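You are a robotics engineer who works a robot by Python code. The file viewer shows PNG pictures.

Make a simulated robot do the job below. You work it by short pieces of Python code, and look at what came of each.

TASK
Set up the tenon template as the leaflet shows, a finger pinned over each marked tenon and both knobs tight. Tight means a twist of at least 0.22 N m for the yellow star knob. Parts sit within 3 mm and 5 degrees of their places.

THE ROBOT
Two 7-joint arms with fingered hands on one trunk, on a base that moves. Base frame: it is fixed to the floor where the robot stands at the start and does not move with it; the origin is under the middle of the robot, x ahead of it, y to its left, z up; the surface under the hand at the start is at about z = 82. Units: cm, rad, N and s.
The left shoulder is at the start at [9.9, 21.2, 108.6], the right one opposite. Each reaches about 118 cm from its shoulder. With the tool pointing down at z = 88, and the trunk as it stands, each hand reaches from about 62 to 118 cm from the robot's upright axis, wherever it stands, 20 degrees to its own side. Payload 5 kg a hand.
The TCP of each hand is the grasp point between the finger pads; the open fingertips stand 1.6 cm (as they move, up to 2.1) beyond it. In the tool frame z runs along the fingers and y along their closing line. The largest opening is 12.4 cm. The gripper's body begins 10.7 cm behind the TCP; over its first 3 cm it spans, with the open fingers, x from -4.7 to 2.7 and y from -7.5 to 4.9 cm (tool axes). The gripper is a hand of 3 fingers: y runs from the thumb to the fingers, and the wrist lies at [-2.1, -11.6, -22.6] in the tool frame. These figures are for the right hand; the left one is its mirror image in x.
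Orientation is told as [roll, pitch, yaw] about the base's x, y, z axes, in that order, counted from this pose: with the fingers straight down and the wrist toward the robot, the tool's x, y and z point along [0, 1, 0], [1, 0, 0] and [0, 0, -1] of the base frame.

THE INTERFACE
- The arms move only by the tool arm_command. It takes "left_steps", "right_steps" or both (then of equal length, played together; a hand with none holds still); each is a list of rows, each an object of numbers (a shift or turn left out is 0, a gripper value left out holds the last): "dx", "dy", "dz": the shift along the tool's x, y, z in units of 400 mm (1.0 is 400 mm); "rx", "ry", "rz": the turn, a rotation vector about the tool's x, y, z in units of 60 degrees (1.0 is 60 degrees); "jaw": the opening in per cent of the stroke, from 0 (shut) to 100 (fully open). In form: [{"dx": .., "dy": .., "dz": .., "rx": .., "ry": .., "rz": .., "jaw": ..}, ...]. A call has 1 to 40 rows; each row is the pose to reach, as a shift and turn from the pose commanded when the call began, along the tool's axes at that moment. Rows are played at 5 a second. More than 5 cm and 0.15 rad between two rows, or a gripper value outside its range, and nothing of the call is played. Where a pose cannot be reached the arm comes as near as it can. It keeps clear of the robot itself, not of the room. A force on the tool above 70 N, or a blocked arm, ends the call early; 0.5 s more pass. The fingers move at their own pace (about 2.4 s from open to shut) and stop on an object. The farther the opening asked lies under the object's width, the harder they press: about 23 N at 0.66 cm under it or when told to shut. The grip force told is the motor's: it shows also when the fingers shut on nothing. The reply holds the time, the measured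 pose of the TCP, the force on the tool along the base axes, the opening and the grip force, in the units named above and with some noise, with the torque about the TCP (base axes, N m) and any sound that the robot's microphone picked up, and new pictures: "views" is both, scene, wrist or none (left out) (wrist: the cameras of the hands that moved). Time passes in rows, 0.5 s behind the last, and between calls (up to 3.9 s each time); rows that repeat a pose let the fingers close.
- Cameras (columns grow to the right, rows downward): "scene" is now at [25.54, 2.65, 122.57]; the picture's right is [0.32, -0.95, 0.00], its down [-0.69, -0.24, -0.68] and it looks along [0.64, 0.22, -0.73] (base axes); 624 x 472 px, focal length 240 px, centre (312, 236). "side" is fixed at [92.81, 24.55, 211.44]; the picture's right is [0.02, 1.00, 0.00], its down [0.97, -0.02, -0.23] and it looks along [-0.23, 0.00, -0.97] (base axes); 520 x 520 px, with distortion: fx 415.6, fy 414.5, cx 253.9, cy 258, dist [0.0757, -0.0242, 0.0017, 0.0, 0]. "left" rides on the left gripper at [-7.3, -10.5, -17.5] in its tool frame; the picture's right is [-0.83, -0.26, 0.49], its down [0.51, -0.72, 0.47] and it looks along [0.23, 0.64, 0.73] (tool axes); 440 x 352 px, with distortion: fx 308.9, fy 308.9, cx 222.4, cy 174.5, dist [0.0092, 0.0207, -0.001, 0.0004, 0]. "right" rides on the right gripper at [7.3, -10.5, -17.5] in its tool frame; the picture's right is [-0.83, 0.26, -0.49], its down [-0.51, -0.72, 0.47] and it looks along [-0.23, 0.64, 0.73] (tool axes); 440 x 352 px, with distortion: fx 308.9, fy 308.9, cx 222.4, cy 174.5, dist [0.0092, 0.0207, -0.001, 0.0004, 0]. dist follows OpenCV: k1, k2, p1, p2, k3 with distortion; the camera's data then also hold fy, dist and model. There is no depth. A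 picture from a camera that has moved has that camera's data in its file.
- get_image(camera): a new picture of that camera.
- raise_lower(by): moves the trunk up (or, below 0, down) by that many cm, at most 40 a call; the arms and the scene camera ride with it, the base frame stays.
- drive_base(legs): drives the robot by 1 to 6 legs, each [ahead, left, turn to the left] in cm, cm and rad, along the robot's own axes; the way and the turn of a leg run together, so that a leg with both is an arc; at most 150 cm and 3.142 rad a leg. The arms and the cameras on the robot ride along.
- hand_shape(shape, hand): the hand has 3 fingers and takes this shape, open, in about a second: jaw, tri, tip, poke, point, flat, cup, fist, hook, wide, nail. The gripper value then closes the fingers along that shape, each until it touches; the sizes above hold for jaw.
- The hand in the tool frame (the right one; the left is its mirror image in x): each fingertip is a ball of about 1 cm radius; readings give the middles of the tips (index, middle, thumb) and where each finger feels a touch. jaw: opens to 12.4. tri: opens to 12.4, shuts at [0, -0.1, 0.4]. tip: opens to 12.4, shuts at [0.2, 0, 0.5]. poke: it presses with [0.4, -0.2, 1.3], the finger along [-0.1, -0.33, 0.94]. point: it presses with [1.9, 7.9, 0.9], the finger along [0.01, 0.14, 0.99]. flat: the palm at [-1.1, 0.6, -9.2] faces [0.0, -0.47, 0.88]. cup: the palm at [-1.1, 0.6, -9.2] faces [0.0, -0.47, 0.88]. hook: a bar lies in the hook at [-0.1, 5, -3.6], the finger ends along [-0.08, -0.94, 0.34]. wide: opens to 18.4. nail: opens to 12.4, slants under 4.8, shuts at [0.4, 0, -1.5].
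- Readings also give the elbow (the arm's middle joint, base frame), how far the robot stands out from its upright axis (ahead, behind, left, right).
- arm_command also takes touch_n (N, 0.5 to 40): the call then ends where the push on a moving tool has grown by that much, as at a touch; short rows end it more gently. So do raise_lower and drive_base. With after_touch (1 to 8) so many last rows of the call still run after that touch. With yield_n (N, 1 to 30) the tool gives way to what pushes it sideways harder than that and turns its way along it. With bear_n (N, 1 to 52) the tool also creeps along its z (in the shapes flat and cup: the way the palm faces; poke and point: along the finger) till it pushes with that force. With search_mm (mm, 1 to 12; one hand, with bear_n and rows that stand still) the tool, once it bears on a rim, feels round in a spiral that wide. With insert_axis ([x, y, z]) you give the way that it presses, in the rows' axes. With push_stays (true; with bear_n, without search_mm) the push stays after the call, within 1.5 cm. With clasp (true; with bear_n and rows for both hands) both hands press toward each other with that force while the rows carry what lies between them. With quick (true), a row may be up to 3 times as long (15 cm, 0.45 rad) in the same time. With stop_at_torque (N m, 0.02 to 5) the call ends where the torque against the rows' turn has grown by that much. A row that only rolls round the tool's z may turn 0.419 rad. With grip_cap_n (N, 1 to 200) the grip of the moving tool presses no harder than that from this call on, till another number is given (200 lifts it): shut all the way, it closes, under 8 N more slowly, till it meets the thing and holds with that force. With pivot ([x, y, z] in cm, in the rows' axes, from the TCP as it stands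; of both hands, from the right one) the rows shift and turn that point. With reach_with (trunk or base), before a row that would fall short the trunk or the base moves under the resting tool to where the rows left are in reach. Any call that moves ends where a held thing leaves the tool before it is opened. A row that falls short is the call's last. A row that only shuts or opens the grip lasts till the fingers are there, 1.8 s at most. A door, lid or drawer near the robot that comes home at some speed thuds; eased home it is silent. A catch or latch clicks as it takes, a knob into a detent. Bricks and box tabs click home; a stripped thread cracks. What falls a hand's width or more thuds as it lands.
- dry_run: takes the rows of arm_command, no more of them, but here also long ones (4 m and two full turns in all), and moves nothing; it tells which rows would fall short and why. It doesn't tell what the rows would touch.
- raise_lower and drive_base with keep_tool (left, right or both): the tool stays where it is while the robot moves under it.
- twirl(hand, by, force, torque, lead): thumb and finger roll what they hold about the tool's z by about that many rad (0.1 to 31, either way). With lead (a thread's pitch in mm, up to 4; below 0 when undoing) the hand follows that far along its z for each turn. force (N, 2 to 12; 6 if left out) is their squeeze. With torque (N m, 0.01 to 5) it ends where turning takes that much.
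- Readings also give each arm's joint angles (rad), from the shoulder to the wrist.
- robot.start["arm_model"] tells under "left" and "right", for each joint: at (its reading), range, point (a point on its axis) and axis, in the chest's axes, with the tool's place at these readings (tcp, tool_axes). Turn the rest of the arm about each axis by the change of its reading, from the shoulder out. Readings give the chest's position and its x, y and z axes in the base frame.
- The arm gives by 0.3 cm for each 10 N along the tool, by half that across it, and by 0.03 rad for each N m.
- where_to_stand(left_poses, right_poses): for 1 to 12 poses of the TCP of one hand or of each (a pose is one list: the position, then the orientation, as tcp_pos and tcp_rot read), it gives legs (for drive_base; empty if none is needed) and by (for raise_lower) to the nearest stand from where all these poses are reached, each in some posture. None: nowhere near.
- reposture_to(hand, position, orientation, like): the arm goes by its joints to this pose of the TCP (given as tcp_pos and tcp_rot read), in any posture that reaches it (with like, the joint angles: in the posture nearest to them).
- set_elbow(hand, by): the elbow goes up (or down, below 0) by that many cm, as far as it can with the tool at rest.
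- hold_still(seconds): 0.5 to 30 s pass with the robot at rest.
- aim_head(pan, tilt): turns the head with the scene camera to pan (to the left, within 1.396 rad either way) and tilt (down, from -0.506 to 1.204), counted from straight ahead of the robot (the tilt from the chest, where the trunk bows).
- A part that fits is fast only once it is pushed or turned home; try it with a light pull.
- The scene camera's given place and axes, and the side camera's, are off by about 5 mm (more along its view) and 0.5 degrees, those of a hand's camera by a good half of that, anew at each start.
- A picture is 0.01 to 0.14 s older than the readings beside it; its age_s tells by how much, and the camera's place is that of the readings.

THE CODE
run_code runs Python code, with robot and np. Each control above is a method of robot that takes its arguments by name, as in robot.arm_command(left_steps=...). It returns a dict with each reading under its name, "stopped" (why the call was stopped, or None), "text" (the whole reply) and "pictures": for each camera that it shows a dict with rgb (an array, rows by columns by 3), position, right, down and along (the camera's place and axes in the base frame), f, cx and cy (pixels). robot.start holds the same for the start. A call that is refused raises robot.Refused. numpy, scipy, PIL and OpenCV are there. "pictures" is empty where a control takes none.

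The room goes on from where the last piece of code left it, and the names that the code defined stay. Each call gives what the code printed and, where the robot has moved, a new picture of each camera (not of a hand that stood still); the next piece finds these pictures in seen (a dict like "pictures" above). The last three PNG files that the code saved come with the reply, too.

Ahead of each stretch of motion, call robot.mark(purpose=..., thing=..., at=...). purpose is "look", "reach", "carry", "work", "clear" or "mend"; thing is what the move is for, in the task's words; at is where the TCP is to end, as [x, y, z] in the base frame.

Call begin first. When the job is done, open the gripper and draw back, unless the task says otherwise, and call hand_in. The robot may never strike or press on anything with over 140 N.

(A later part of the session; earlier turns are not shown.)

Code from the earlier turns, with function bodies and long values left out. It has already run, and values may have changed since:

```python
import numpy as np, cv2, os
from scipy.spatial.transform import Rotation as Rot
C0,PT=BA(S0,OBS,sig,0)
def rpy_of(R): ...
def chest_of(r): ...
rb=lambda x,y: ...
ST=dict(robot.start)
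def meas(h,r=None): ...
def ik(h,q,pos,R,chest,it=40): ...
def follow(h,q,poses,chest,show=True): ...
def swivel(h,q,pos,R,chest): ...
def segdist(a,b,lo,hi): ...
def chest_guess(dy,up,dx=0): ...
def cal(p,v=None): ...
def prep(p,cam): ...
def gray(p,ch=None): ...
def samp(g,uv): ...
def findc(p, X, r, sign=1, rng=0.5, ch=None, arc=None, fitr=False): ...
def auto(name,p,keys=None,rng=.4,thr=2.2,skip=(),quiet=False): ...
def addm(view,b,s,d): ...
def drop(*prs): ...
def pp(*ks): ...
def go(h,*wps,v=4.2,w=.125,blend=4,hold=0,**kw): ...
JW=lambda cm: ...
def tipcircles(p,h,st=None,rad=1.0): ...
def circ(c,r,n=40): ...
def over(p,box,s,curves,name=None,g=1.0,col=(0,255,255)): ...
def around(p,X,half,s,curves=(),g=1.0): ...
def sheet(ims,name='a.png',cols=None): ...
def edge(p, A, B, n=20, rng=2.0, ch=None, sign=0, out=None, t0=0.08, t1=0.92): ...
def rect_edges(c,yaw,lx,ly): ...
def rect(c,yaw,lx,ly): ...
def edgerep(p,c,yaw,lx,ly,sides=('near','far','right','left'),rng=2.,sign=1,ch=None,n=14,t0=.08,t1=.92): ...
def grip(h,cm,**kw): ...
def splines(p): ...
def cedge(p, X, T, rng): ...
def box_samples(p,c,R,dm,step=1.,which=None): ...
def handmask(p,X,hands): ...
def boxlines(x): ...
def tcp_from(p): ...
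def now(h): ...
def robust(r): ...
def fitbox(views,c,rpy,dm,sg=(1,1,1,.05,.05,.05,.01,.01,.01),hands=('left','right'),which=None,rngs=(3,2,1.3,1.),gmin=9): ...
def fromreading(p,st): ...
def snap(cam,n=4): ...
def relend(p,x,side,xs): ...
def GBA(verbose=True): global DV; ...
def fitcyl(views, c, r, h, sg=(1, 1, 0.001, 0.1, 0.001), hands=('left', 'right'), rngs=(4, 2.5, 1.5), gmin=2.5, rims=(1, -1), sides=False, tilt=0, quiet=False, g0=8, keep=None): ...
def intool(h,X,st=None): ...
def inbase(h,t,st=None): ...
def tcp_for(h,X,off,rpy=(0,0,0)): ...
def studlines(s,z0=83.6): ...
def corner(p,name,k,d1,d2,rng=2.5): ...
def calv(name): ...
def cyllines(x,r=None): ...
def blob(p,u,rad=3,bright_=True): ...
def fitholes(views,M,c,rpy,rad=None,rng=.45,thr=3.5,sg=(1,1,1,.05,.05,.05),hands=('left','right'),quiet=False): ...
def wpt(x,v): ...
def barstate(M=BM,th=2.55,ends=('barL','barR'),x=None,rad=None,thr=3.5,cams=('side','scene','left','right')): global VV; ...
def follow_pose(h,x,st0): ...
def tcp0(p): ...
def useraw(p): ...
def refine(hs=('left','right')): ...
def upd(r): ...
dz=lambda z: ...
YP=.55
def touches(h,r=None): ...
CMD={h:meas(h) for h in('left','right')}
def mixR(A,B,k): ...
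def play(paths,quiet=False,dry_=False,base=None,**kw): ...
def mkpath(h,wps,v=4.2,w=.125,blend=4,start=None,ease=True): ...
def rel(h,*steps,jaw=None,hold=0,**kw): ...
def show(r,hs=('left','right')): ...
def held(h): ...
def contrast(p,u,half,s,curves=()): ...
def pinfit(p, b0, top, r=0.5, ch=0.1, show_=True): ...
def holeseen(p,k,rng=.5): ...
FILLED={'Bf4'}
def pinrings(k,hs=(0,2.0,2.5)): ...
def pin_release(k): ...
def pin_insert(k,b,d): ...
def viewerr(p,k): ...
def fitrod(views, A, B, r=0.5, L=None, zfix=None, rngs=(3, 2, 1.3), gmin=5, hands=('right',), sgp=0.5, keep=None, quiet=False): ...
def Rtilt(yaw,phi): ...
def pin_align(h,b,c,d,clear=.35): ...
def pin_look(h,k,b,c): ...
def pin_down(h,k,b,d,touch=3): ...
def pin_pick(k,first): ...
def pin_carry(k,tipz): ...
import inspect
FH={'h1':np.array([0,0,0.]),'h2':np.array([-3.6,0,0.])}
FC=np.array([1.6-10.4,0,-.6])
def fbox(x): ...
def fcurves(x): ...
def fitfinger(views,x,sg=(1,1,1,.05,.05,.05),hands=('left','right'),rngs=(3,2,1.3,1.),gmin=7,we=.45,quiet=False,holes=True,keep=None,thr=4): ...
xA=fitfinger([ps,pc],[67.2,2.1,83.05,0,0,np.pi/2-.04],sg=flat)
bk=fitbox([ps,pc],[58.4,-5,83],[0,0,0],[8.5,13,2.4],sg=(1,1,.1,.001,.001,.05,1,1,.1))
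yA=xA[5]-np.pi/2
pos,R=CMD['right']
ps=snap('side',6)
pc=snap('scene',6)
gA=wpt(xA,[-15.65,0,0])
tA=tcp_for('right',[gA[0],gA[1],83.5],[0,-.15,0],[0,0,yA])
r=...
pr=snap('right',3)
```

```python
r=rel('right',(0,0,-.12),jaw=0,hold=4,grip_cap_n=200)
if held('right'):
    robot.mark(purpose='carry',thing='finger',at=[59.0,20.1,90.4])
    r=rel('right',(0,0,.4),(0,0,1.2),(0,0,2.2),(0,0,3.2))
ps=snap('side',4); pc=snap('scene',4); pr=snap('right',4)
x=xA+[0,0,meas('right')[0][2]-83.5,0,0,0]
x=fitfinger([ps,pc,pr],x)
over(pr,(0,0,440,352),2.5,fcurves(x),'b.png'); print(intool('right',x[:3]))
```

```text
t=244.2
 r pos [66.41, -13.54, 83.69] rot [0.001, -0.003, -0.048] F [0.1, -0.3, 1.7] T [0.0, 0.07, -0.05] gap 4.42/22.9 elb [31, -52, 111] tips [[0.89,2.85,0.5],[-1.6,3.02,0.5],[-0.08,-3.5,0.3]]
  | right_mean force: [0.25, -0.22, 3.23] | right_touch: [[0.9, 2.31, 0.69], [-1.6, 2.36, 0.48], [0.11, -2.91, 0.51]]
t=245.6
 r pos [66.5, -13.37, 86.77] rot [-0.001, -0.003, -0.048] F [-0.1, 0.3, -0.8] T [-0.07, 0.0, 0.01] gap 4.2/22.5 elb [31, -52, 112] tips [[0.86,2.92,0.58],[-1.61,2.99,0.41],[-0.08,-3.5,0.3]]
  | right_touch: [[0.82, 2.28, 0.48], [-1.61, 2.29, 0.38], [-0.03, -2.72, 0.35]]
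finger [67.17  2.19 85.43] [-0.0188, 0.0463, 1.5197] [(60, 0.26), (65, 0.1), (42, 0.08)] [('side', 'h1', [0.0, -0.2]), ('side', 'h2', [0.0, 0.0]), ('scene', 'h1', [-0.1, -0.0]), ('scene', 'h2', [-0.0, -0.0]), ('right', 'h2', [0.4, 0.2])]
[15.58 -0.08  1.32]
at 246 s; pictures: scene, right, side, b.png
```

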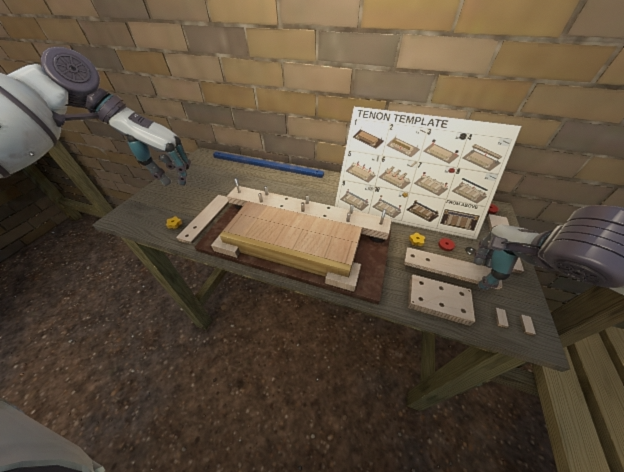

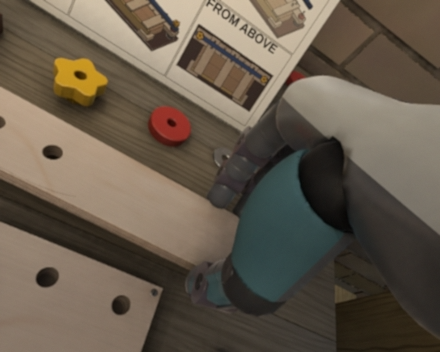

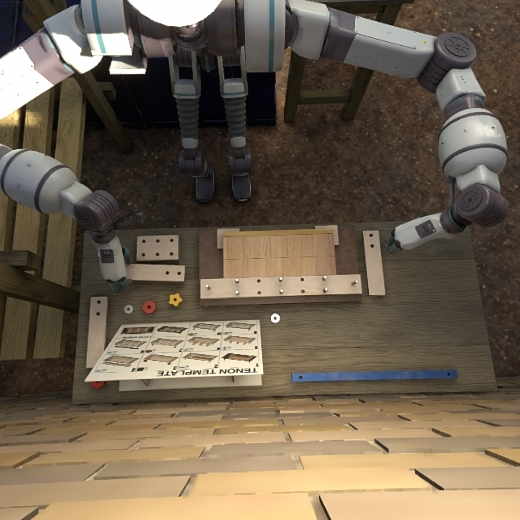

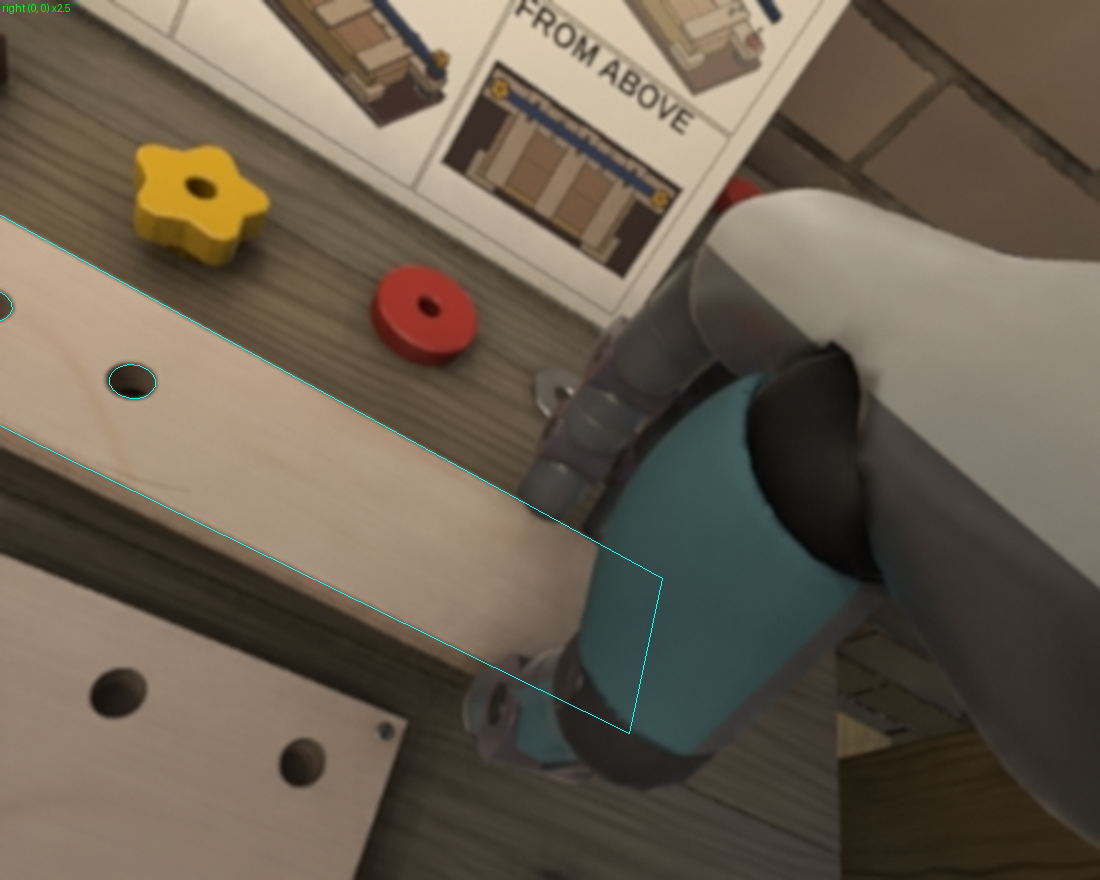

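```python
def Rx_(x): return Rot.from_euler('xyz',x[3:6]).as_matrix()
def fgoal(n,z):
    a,b_=PT['Bf%d'%n],PT['Bn%d'%n]; m=(a+b_)/2; yw=np.arctan2(*(a-b_)[[1,0]])
    return np.array([m[0]+1.8*np.cos(yw),m[1]+1.8*np.sin(yw),z,0,0,yw])
def tool_for(h,x,xg):
    pos,R=meas(h); D=Rx_(xg)@Rx_(x).T
    return xg[:3]+D@(pos-x[:3]),rpy_of(D@R)
tp,tr=tool_for('right',x,fgoal(0,93.9)); print(tp,tr)
st0=dict(ST); p0=CMD['right'][0]
wp=[([p0[0]-.5,p0[1],96],[0,0,-.15]),([60.5,8,99],[tr[0],tr[1],-1.1]),([tp[0],tp[1],98],tr),(tp,tr)]
print(go('right',*wp,dry_=True,v=3.6,w=.11,blend=3))
r=go('right',*wp,v=3.6,w=.11,blend=3,hold=1)
x=follow_pose('right',x,st0)
ps=snap('side',4); pc=snap('scene',4); pr=snap('right',4)
x=fitfinger([ps,pc,pr],x); print(intool('right',x[:3]),'goal',fgoal(0,93.9))
pins=lambda n:pinrings('Bn%d'%n,(0,2.6))+pinrings('Bf%d'%n,(0,2.6))
over(pr,(0,0,440,352),2.5,fcurves(x)+pins(0),'b.png')
sheet([around(ps,wpt(x,[-7,0,0]),(40,45),8,fcurves(x)+pins(0)),around(pc,wpt(x,[-7,0,0]),(40,45),8,fcurves(x)+pins(0))])
```

```text
[58.97 19.89 94.51] [ 0.05  0.02 -1.56]
every row is in reach
t=249.8
 r pos [58.95, 19.89, 94.58] rot [0.04, 0.013, -1.559] F [-0.4, 0.1, -0.2] T [-0.03, 0.03, 0.0] gap 4.19/23.5 elb [54, -10, 133] tips [[0.86,2.92,0.58],[-1.61,2.99,0.41],[-0.03,-3.48,0.42]]
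  | right_touch: [[0.84, 2.28, 0.55], [-1.62, 2.14, 0.41], [0.02, -2.77, 0.4]]
finger [74.37 20.34 94.16] [-0.0102, -0.0124, 0.019] [(55, 0.21), (21, 0.18), (33, 0.17)] [('side', 'h1', [0.0, 0.1]), ('side', 'h2', [0.1, 0.0]), ('right', 'h2', [2.8, 0.2])]
[15.39 -0.26  1.05] goal [74.6  20.12 93.9   0.    0.    0.01]
at 250 s; pictures: scene, right, side, b.png, a.png
```

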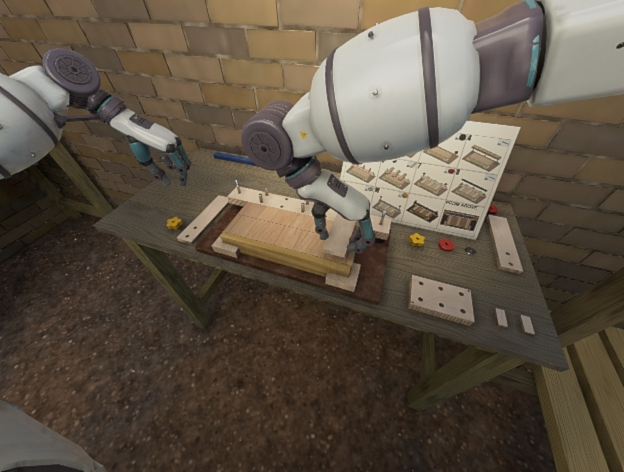

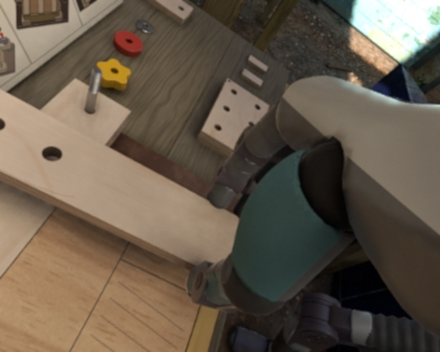

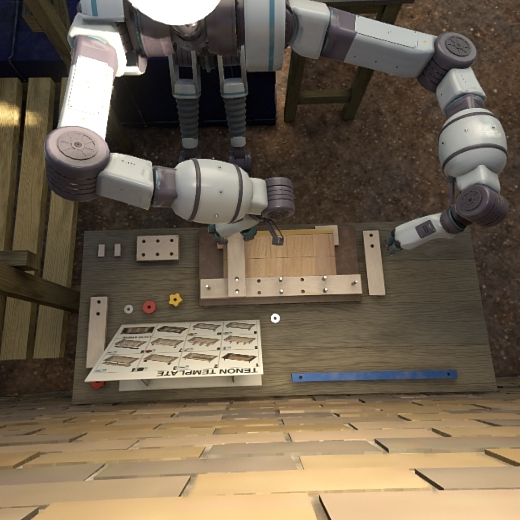

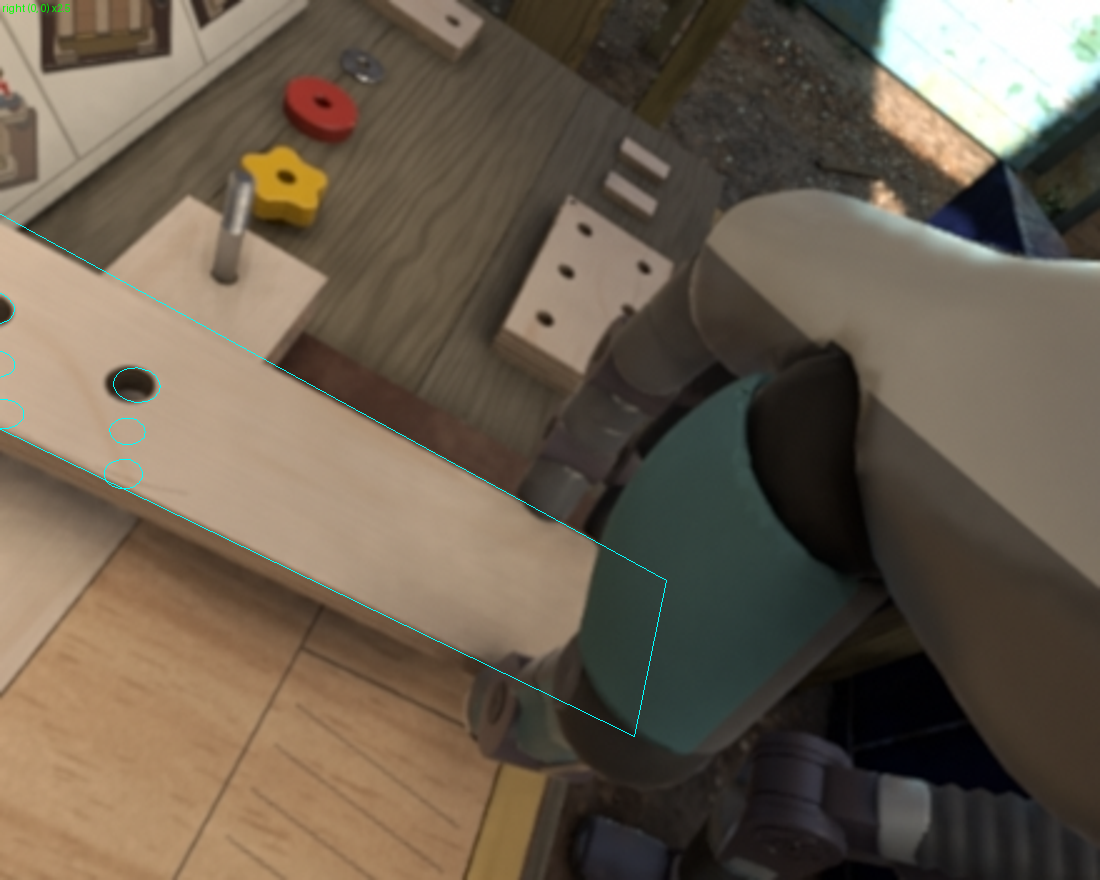

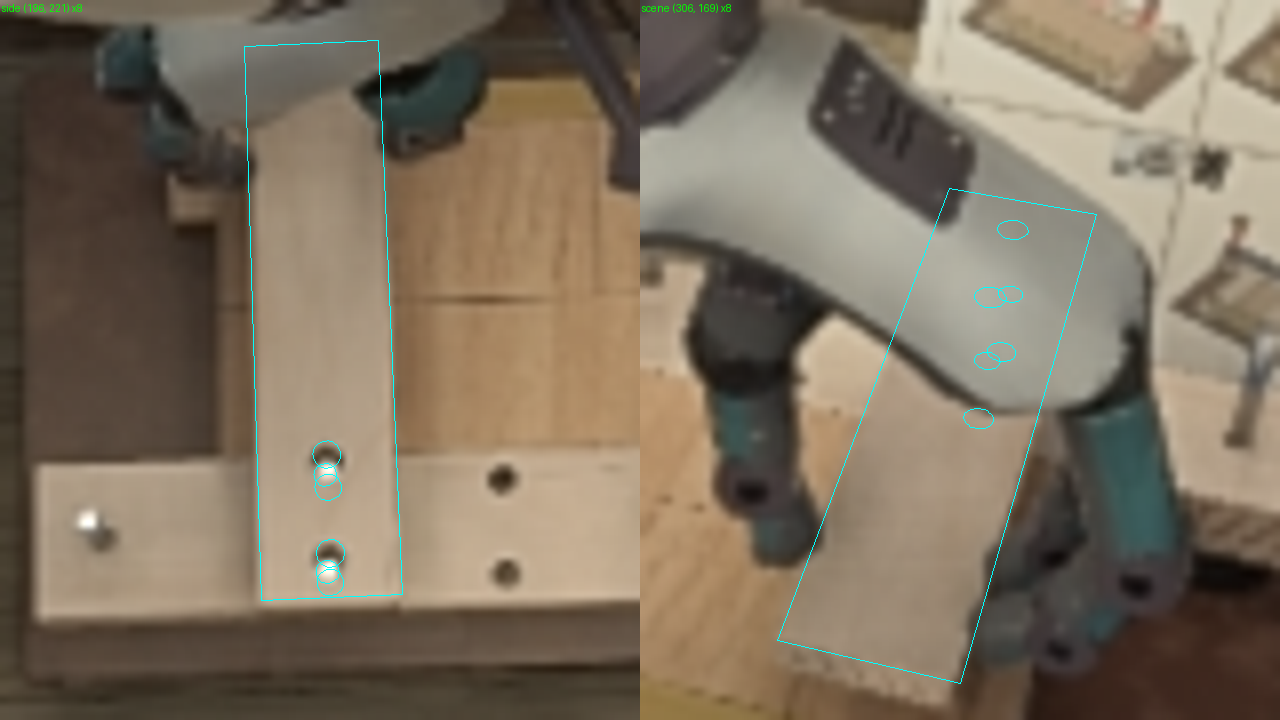

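```python
xr=follow_pose('right',np.array([67.17,2.19,85.43,-0.0188,0.0463,1.5197]),st0); print('by readings',xr)
ps=snap('side',10)
x1=fitfinger([ps],xr,sg=(1,1,.01,.001,.001,.02),holes=False,gmin=5)
for k in FH:
    cc,uv,s,rr=findc(ps,wpt(x1,FH[k]),.48,rng=.3,arc=(100,260)); print(k,cc,s)
for k in('Bn1','Bf1'): print(k,holeseen(ps,k)[0]-PT[k])
sheet([around(ps,wpt(x1,[-1.8,0,0]),(16,20),24),around(ps,wpt(x1,[-1.8,0,0]),(16,20),24,fcurves(x1)+pins(0))])
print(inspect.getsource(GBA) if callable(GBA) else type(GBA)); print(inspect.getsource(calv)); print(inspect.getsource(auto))
```

```text
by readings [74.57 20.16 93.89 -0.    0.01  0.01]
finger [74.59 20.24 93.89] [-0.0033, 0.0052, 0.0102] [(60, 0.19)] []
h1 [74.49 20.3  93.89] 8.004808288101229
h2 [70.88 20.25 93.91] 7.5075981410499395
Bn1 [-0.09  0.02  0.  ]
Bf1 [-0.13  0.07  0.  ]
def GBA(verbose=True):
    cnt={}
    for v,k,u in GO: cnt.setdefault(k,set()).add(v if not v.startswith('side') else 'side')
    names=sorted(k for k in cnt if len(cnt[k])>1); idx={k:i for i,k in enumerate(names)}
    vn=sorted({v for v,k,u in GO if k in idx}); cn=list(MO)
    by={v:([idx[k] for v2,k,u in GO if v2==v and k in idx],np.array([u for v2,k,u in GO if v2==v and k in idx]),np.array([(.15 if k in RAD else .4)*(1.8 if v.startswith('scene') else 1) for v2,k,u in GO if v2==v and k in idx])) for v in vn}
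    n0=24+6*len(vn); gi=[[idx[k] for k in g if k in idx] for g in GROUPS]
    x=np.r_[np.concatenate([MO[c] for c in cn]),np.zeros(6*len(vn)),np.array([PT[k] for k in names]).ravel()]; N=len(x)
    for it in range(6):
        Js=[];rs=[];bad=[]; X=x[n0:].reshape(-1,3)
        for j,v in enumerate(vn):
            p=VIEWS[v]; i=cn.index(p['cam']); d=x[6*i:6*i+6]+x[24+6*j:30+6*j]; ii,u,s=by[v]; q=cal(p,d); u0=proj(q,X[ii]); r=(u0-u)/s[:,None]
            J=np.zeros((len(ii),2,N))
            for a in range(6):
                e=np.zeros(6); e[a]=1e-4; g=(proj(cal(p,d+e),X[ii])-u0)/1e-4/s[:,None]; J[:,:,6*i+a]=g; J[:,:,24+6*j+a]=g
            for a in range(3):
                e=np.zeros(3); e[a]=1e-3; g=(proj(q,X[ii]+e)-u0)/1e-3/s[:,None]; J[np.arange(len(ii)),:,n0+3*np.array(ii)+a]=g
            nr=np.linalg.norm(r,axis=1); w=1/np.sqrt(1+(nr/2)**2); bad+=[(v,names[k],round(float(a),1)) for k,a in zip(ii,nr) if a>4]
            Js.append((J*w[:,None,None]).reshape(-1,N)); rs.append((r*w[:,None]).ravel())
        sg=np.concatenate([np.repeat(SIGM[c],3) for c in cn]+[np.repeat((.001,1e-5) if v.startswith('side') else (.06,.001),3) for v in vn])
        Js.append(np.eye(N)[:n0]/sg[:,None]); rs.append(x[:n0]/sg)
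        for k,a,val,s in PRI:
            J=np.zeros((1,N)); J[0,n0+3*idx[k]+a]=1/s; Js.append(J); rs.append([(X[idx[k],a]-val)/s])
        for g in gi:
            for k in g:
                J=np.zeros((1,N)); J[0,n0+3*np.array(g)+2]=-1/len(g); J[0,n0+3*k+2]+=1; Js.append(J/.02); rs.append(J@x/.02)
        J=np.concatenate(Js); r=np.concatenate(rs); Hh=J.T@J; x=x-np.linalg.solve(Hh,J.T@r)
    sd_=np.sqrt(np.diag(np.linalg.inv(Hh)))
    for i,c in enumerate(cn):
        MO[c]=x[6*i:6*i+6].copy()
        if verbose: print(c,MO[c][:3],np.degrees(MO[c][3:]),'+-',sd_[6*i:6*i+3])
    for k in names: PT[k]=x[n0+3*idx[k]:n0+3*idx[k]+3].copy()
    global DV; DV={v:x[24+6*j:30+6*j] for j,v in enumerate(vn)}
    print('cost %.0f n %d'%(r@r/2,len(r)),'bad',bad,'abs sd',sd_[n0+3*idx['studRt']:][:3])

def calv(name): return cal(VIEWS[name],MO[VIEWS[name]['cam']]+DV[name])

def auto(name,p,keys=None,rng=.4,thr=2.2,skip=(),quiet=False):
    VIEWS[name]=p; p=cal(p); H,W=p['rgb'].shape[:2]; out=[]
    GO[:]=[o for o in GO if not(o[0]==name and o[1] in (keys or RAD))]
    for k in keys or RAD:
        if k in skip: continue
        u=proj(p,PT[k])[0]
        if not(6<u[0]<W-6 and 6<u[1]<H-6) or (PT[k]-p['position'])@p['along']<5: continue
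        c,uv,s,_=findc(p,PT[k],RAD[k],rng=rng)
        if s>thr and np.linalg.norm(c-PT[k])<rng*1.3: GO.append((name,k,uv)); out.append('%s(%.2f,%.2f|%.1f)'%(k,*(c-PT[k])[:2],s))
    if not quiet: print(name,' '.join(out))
at 250 s; pictures: a.png
```

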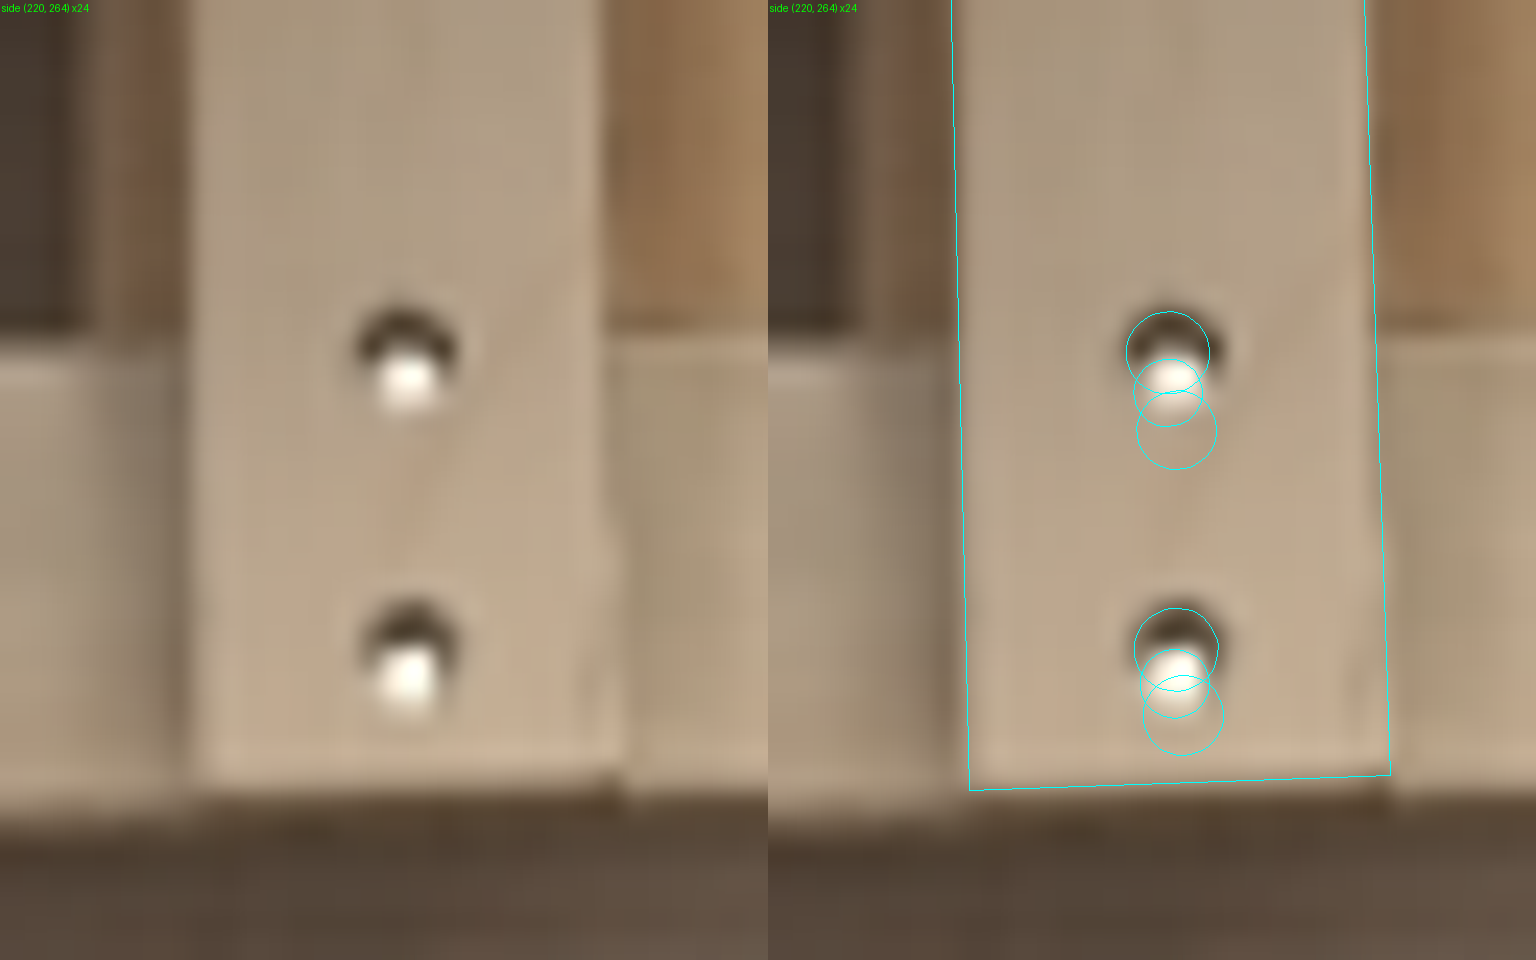

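```python
robot.mark(purpose='work',thing='finger',at=[58.95,19.8,90.5])
a=np.array([-.02,-.09,0]); st1=dict(ST); x=x1.copy()
r=rel('right',*[a+[0,0,-z] for z in (.5,1.0,1.3,1.55,1.8,2.0)],touch_n=1.8)
xr=follow_pose('right',x,st1); print('by readings',xr)
ps=snap('side',8); pr2=snap('right',4)
print('hole px now',findc(pr2,wpt(xr,FH['h2']),.5,rng=.6)[1],'before',findc(pr,wpt(x1,FH['h2']),.5,rng=.6)[1])
sheet([around(ps,wpt(xr,[-1.8,0,0]),(16,20),20,fcurves(xr)+pins(0)),over(pr2,(0,80,200,300),3.6,fcurves(xr)+pins(0))])
```

```text
t=251.4
 r pos [59.11, 19.82, 92.47] rot [0.041, 0.012, -1.559] F [-0.1, -0.1, -1.0] T [0.01, 0.06, -0.04] gap 4.16/22.9 elb [54, -10, 132] tips [[0.86,2.92,0.58],[-1.68,2.99,0.52],[-0.12,-3.51,0.27]]
  | right_touch: [[0.84, 2.36, 0.51], [-1.58, 2.35, 0.56], [-0.11, -2.72, 0.44]]
by readings [74.75 20.18 91.78 -0.    0.    0.01]
hole px now [ 50.76 153.24] before [ 51.63 153.33]
at 251 s; pictures: scene, right, side, a.png
```

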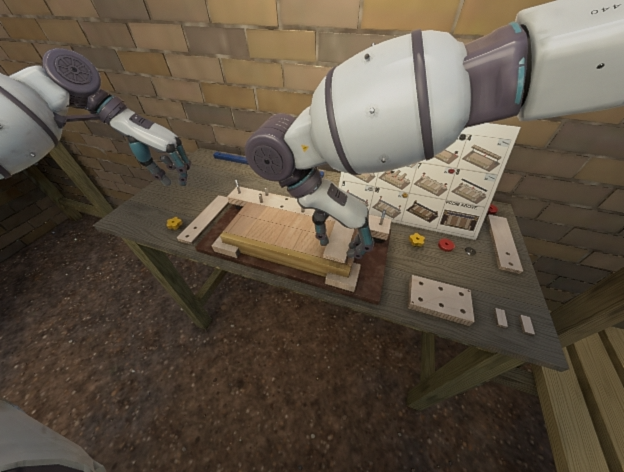

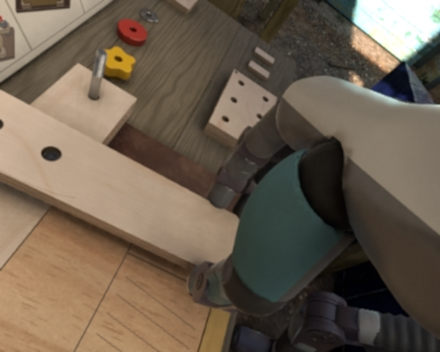

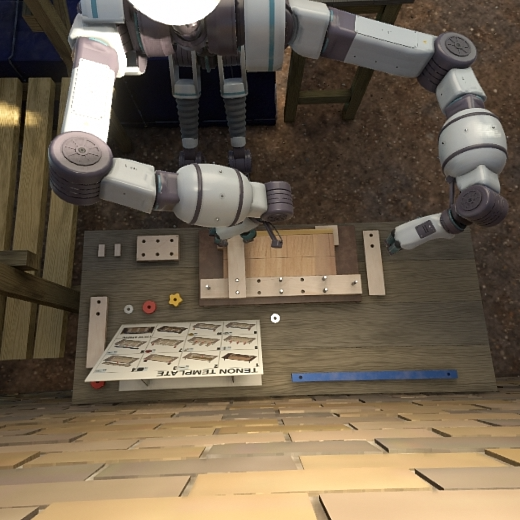

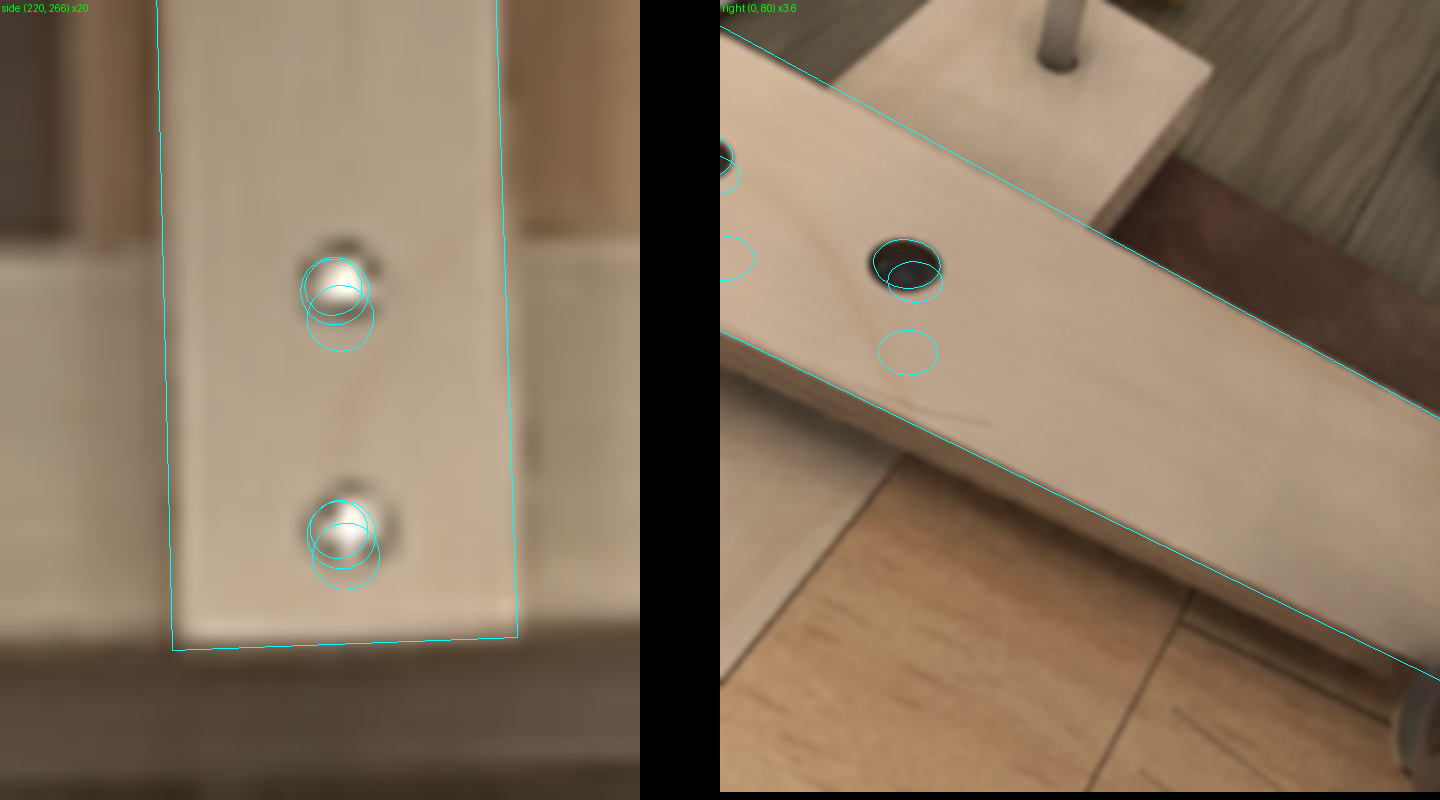

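```python
st1=dict(ST); x=xr.copy()
r=rel('right',*[[-.03,0,-z] for z in (.4,.9,1.3,1.6,1.85,2.05,2.25)],touch_n=4)
xr=follow_pose('right',x,st1); print('by readings',xr)
ps=snap('side',4); pr2=snap('right',4); pc=snap('scene',4)
sheet([around(pc,wpt(xr,[-12,0,0]),(30,30),12,fcurves(xr)),over(pr2,(0,80,240,320),3,fcurves(xr)+pins(0))])
```

```text
t=253.4 STOP: stopped in row 7 (right hand): the force on the tool changed by as muc
 r pos [58.94, 19.79, 90.43] rot [0.039, 0.012, -1.557] F [0.2, -0.3, 0.2] T [-0.05, 0.08, 0.01] gap 4.14/22.9 elb [55, -9, 131] tips [[0.86,2.92,0.58],[-1.68,2.99,0.52],[0.0,-3.43,0.35]]
  | right_touch: [[0.85, 2.27, 0.59], [-1.5, 2.29, 0.57], [-0.06, -2.7, 0.35]]
by readings [74.57 20.17 89.72 -0.    0.01  0.01]
at 253 s; pictures: scene, right, side, a.png
```

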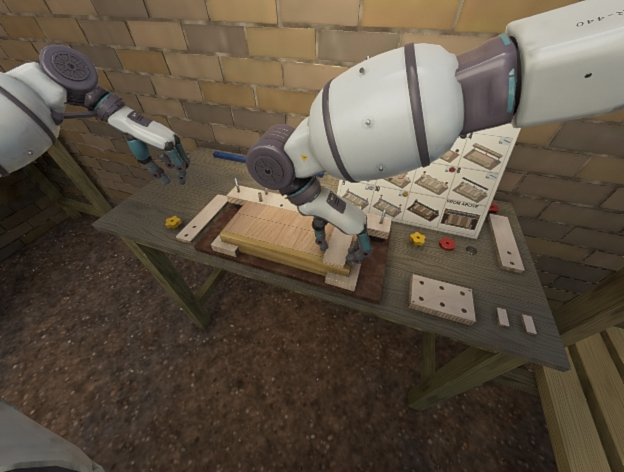

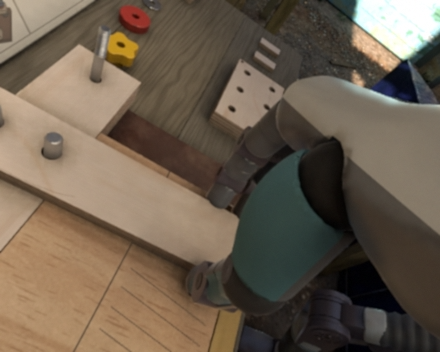

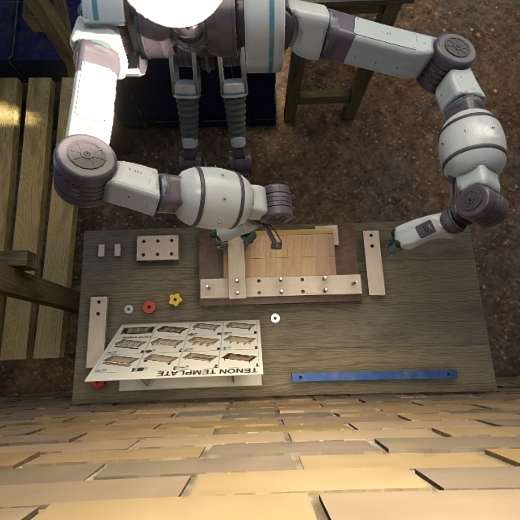

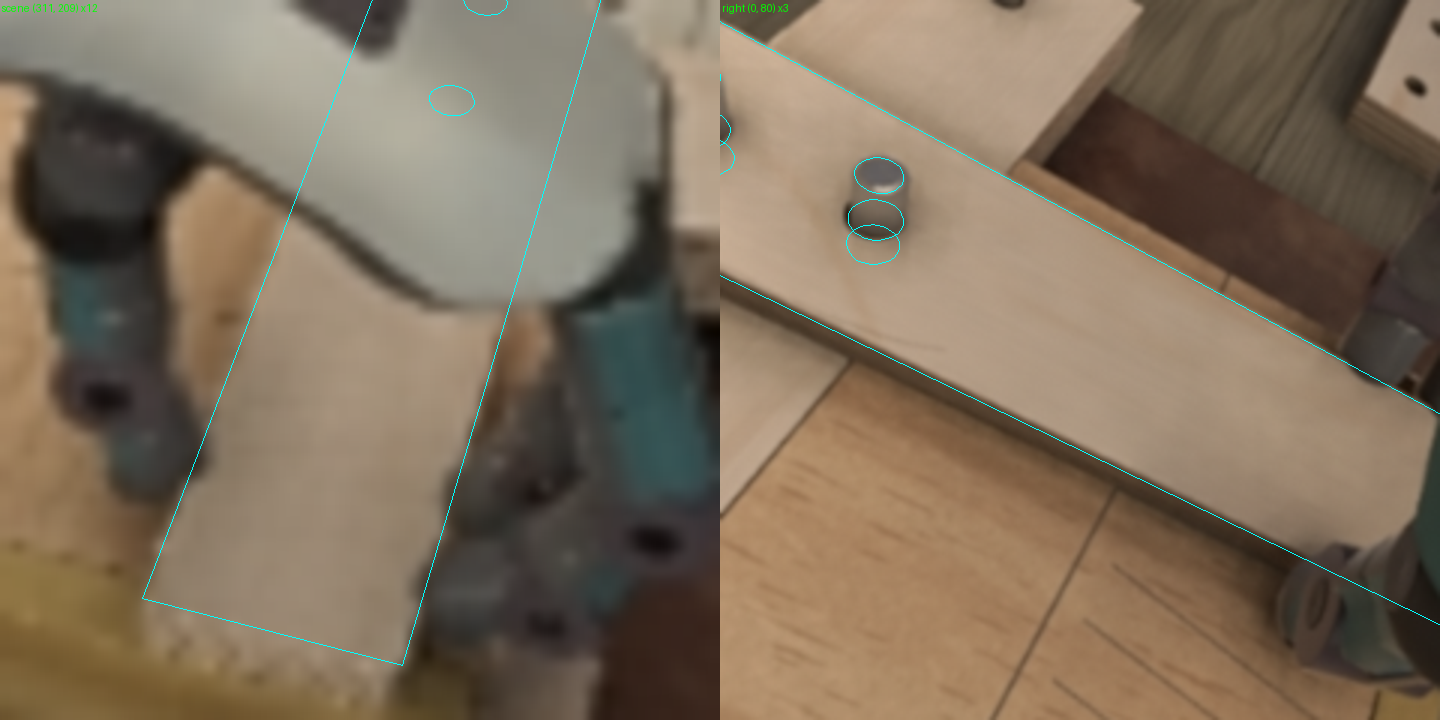

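```python
pos,R=CMD['right']; e0=rpy_of(R)
robot.mark(purpose='clear',thing='finger',at=[50,-22,100])
r=play({'right':[(pos,R,JW(6.6))]},quiet=True)
r=go('right',([pos[0],pos[1],97],e0),([54,0,100],[0,0,-.8]),([50,-22,100],[0,0,-.1]),blend=4)
ps=snap('side',6); pc=snap('scene',6)
F0=fitfinger([ps,pc],fgoal(0,89.92),sg=(1,1,1,.02,.02,.05),holes=False,gmin=5); print(fgoal(0,89.92), wpt(F0,FC)-wpt(fgoal(0,89.92),FC))
sheet([around(ps,wpt(F0,[-8,0,0]),(30,45),10,fcurves(F0)),around(pc,wpt(F0,[-8,0,0]),(36,45),10,fcurves(F0))])
```

```text
t=257.6
 r pos [53.04, -6.14, 99.7] rot [0.002, 0.006, -0.609] F [0.5, -1.1, 0.5] T [0.02, 0.04, -0.02] gap 6.67/0.1 elb [39, -43, 138] tips [[0.8,4.19,0.51],[-1.53,4.24,0.42],[-0.05,-4.39,0.26]]
  | right hand out of reach, approached as far as the arm can: row 10 (row 10: joint 4 at its end (1 is at the shoulder); short by 0.6 cm and 0.017 rad)
finger [74.59 20.3  90.54] [-0.0041, 0.0063, 0.0139] [(84, 0.2), (75, 0.29)] []
[74.6  20.12 89.92  0.    0.    0.01] [-0.01  0.1   0.67]
at 258 s; pictures: scene, right, side, a.png
```

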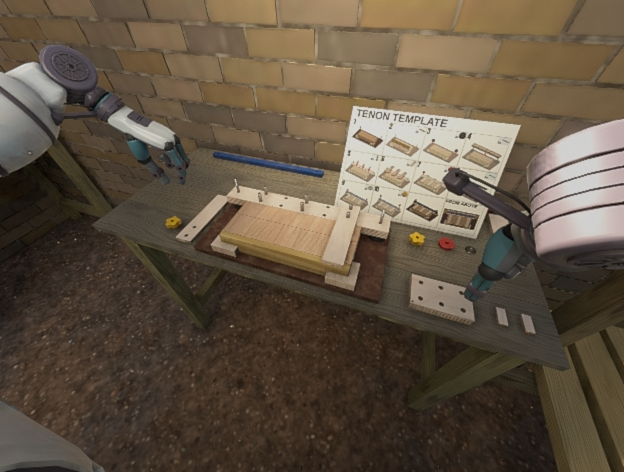

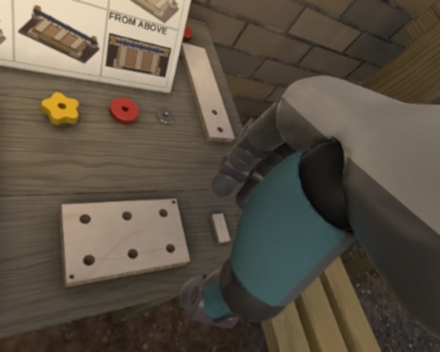

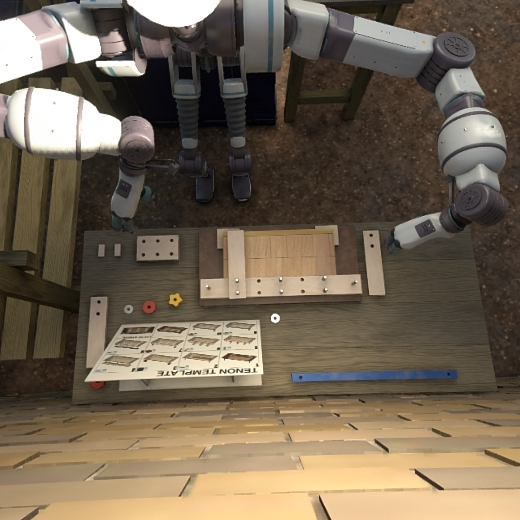

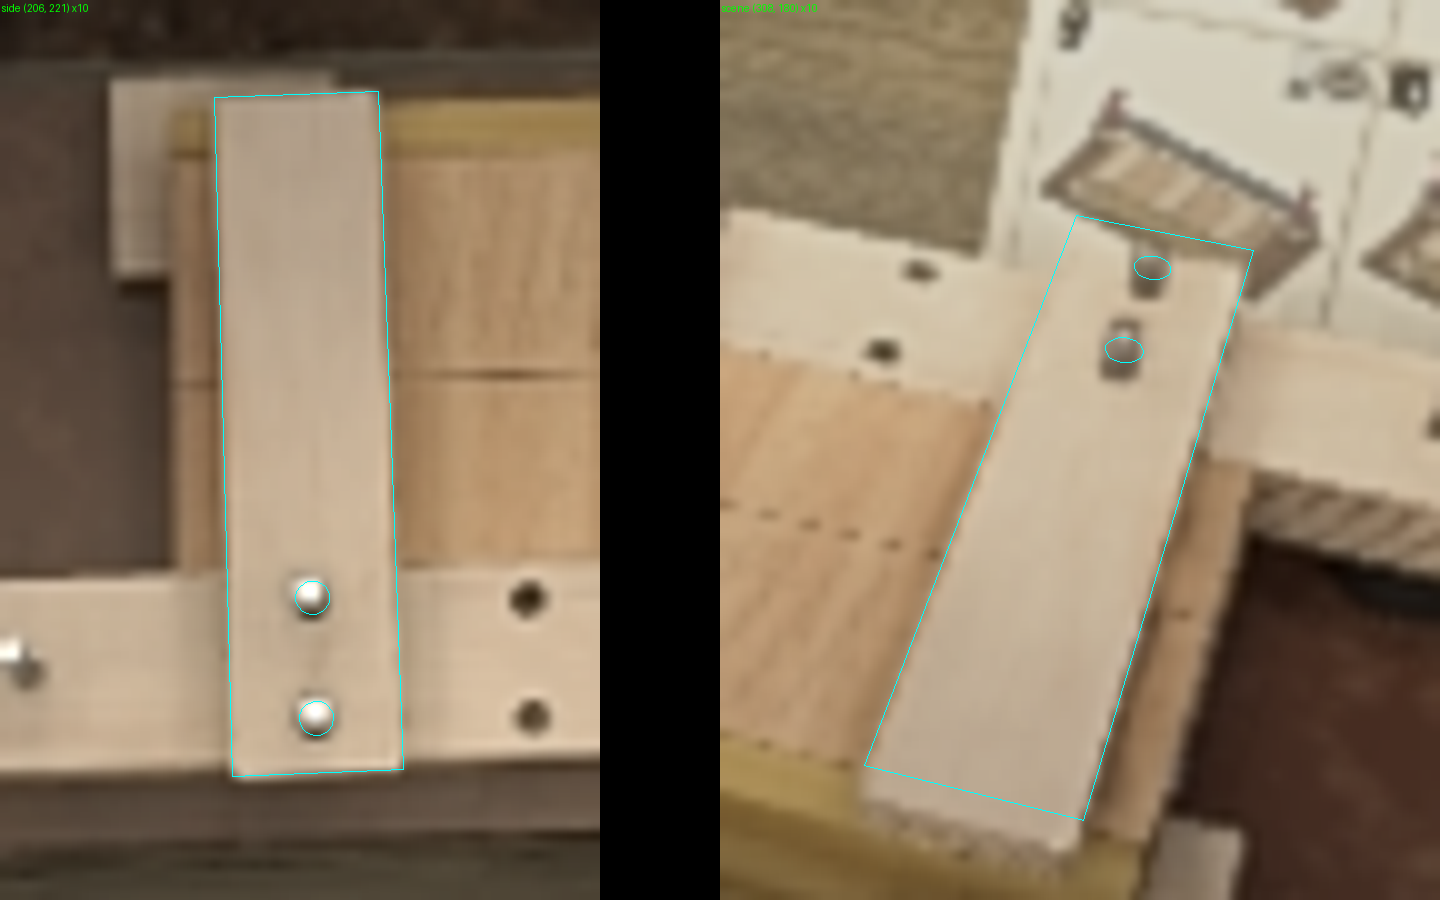

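```python
F0=fitfinger([ps,pc],fgoal(0,89.92),sg=(1,1,1,.02,.02,.05),holes=False,gmin=5,rngs=(1.5,1.2,1.),keep=lambda p,X,q:q[:,2]>0); print(wpt(F0,FC)-wpt(fgoal(0,89.92),FC))
sheet([around(pc,wpt(F0,[-8,0,0]),(36,45),10,fcurves(fgoal(0,89.92))+[circ(PT[k],.5) for k in('Bn1','Bf1')]),around(pc,wpt(F0,[-8,0,0]),(36,45),10,fcurves(F0))])
print(ST['chest position'],ST['right_joint angles'])
h2=np.pi/2
q=follow('left',ST['left_joint angles'],[[63,63.2,90,0,0,-h2],[63,63.2,83.5,0,0,-h2],[63,63.2,98,0,0,-1.4],[66,52,99,0,0,0.5],[67.5,46.1,97,0,0,h2],[67.5,46.1,90.4,0,0,h2],[67.5,46.1,98,0,0,h2],[72,10,100,0,0,0],[81,-22.6,95,0,0,-h2],[81,-22.6,83.5,0,0,-h2],[78,-22.6,97,0,0,-h2],[70,5,100,0,0,-.1],[68,33.1,98,0,0,h2],[68,33.1,90.4,0,0,h2]],chest_of(ST))
```

```text
finger [74.59 20.29 90.24] [-0.0009, 0.0062, 0.0132] [(53, 0.18), (46, 0.17)] []
[-0.01  0.1   0.37]
[6.3, 10.31, 119.91] [2.717, 0.796, -2.11, 2.508, -1.892, 1.592, -0.876]
l [63.   63.2  90.    0.    0.   -1.57] err 0.0 q [ 1.17  1.21 -0.46  1.51  1.91 -1.65 -1.39] elb [ 21.  76. 106.] wr [ 65.  75. 113.]
l [63.   63.2  83.5   0.    0.   -1.57] err 0.0 q [ 1.09  1.19 -0.48  1.48  1.88 -1.57 -1.46] elb [ 21.  75. 104.] wr [ 65.  75. 106.]
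l [63.  63.2 98.   0.   0.  -1.4] err 0.0 q [ 1.23  1.27 -0.42  1.57  1.94 -1.63 -1.17] elb [ 20.  77. 109.] wr [ 63.  75. 121.]
l [66.  52.  99.   0.   0.   0.5] err 0.0 q [ 1.27  1.2  -0.52  2.16  0.85 -1.69  1.14] elb [ 23.  75. 107.] wr [ 55.  48. 122.]
l [67.5  46.1  97.    0.    0.    1.57] err 0.0 q [ 2.28  0.97 -1.77  1.96  1.26 -2.01  2.48] elb [ 38.  69. 123.] wr [ 65.  35. 120.]
l [67.5  46.1  90.4   0.    0.    1.57] err 0.0 q [ 2.2   0.96 -1.82  1.95  1.19 -1.93  2.52] elb [ 38.  69. 121.] wr [ 65.  35. 113.]
l [67.5  46.1  98.    0.    0.    1.57] err 0.0 q [ 2.31  0.97 -1.79  1.96  1.28 -2.01  2.47] elb [ 38.  69. 124.] wr [ 65.  35. 121.]
l [ 72.  10. 100.   0.   0.   0.] err 0.0 q [ 2.31  0.58 -1.73  2.    1.06 -1.37  1.5 ] elb [ 49.  55. 127.] wr [ 60.  12. 123.]
l [ 81.   -22.6   95.     0.     0.    -1.57] err 0.0 q [ 2.05 -0.1  -1.48  0.88  1.86 -1.09 -0.69] elb [ 55.  23. 116.] wr [ 83. -11. 118.]
l [ 81.   -22.6   83.5    0.     0.    -1.57] err 0.0 q [ 1.92 -0.12 -1.52  0.82  1.82 -0.99 -0.78] elb [ 54.  22. 110.] wr [ 83. -11. 106.]
l [ 78.   -22.6   97.     0.     0.    -1.57] err 0.0 q [ 2.07 -0.04 -1.49  1.02  1.84 -1.07 -0.59] elb [ 56.  26. 118.] wr [ 80. -11. 120.]
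l [ 70.    5.  100.    0.    0.   -0.1] err 0.0 q [ 2.38  0.49 -1.8   2.    1.1  -1.3   1.51] elb [ 50.  51. 130.] wr [ 59.   8. 123.]
l [68.   33.1  98.    0.    0.    1.57] err 0.0 q [ 2.36  0.71 -1.85  1.92  1.45 -1.99  2.7 ] elb [ 45.  60. 128.] wr [ 66.  22. 121.]
l [68.   33.1  90.4   0.    0.    1.57] err 0.0 q [ 2.27  0.7  -1.91  1.91  1.37 -1.91  2.74] elb [ 46.  60. 124.] wr [ 66.  22. 113.]
at 258 s; pictures: a.png
```

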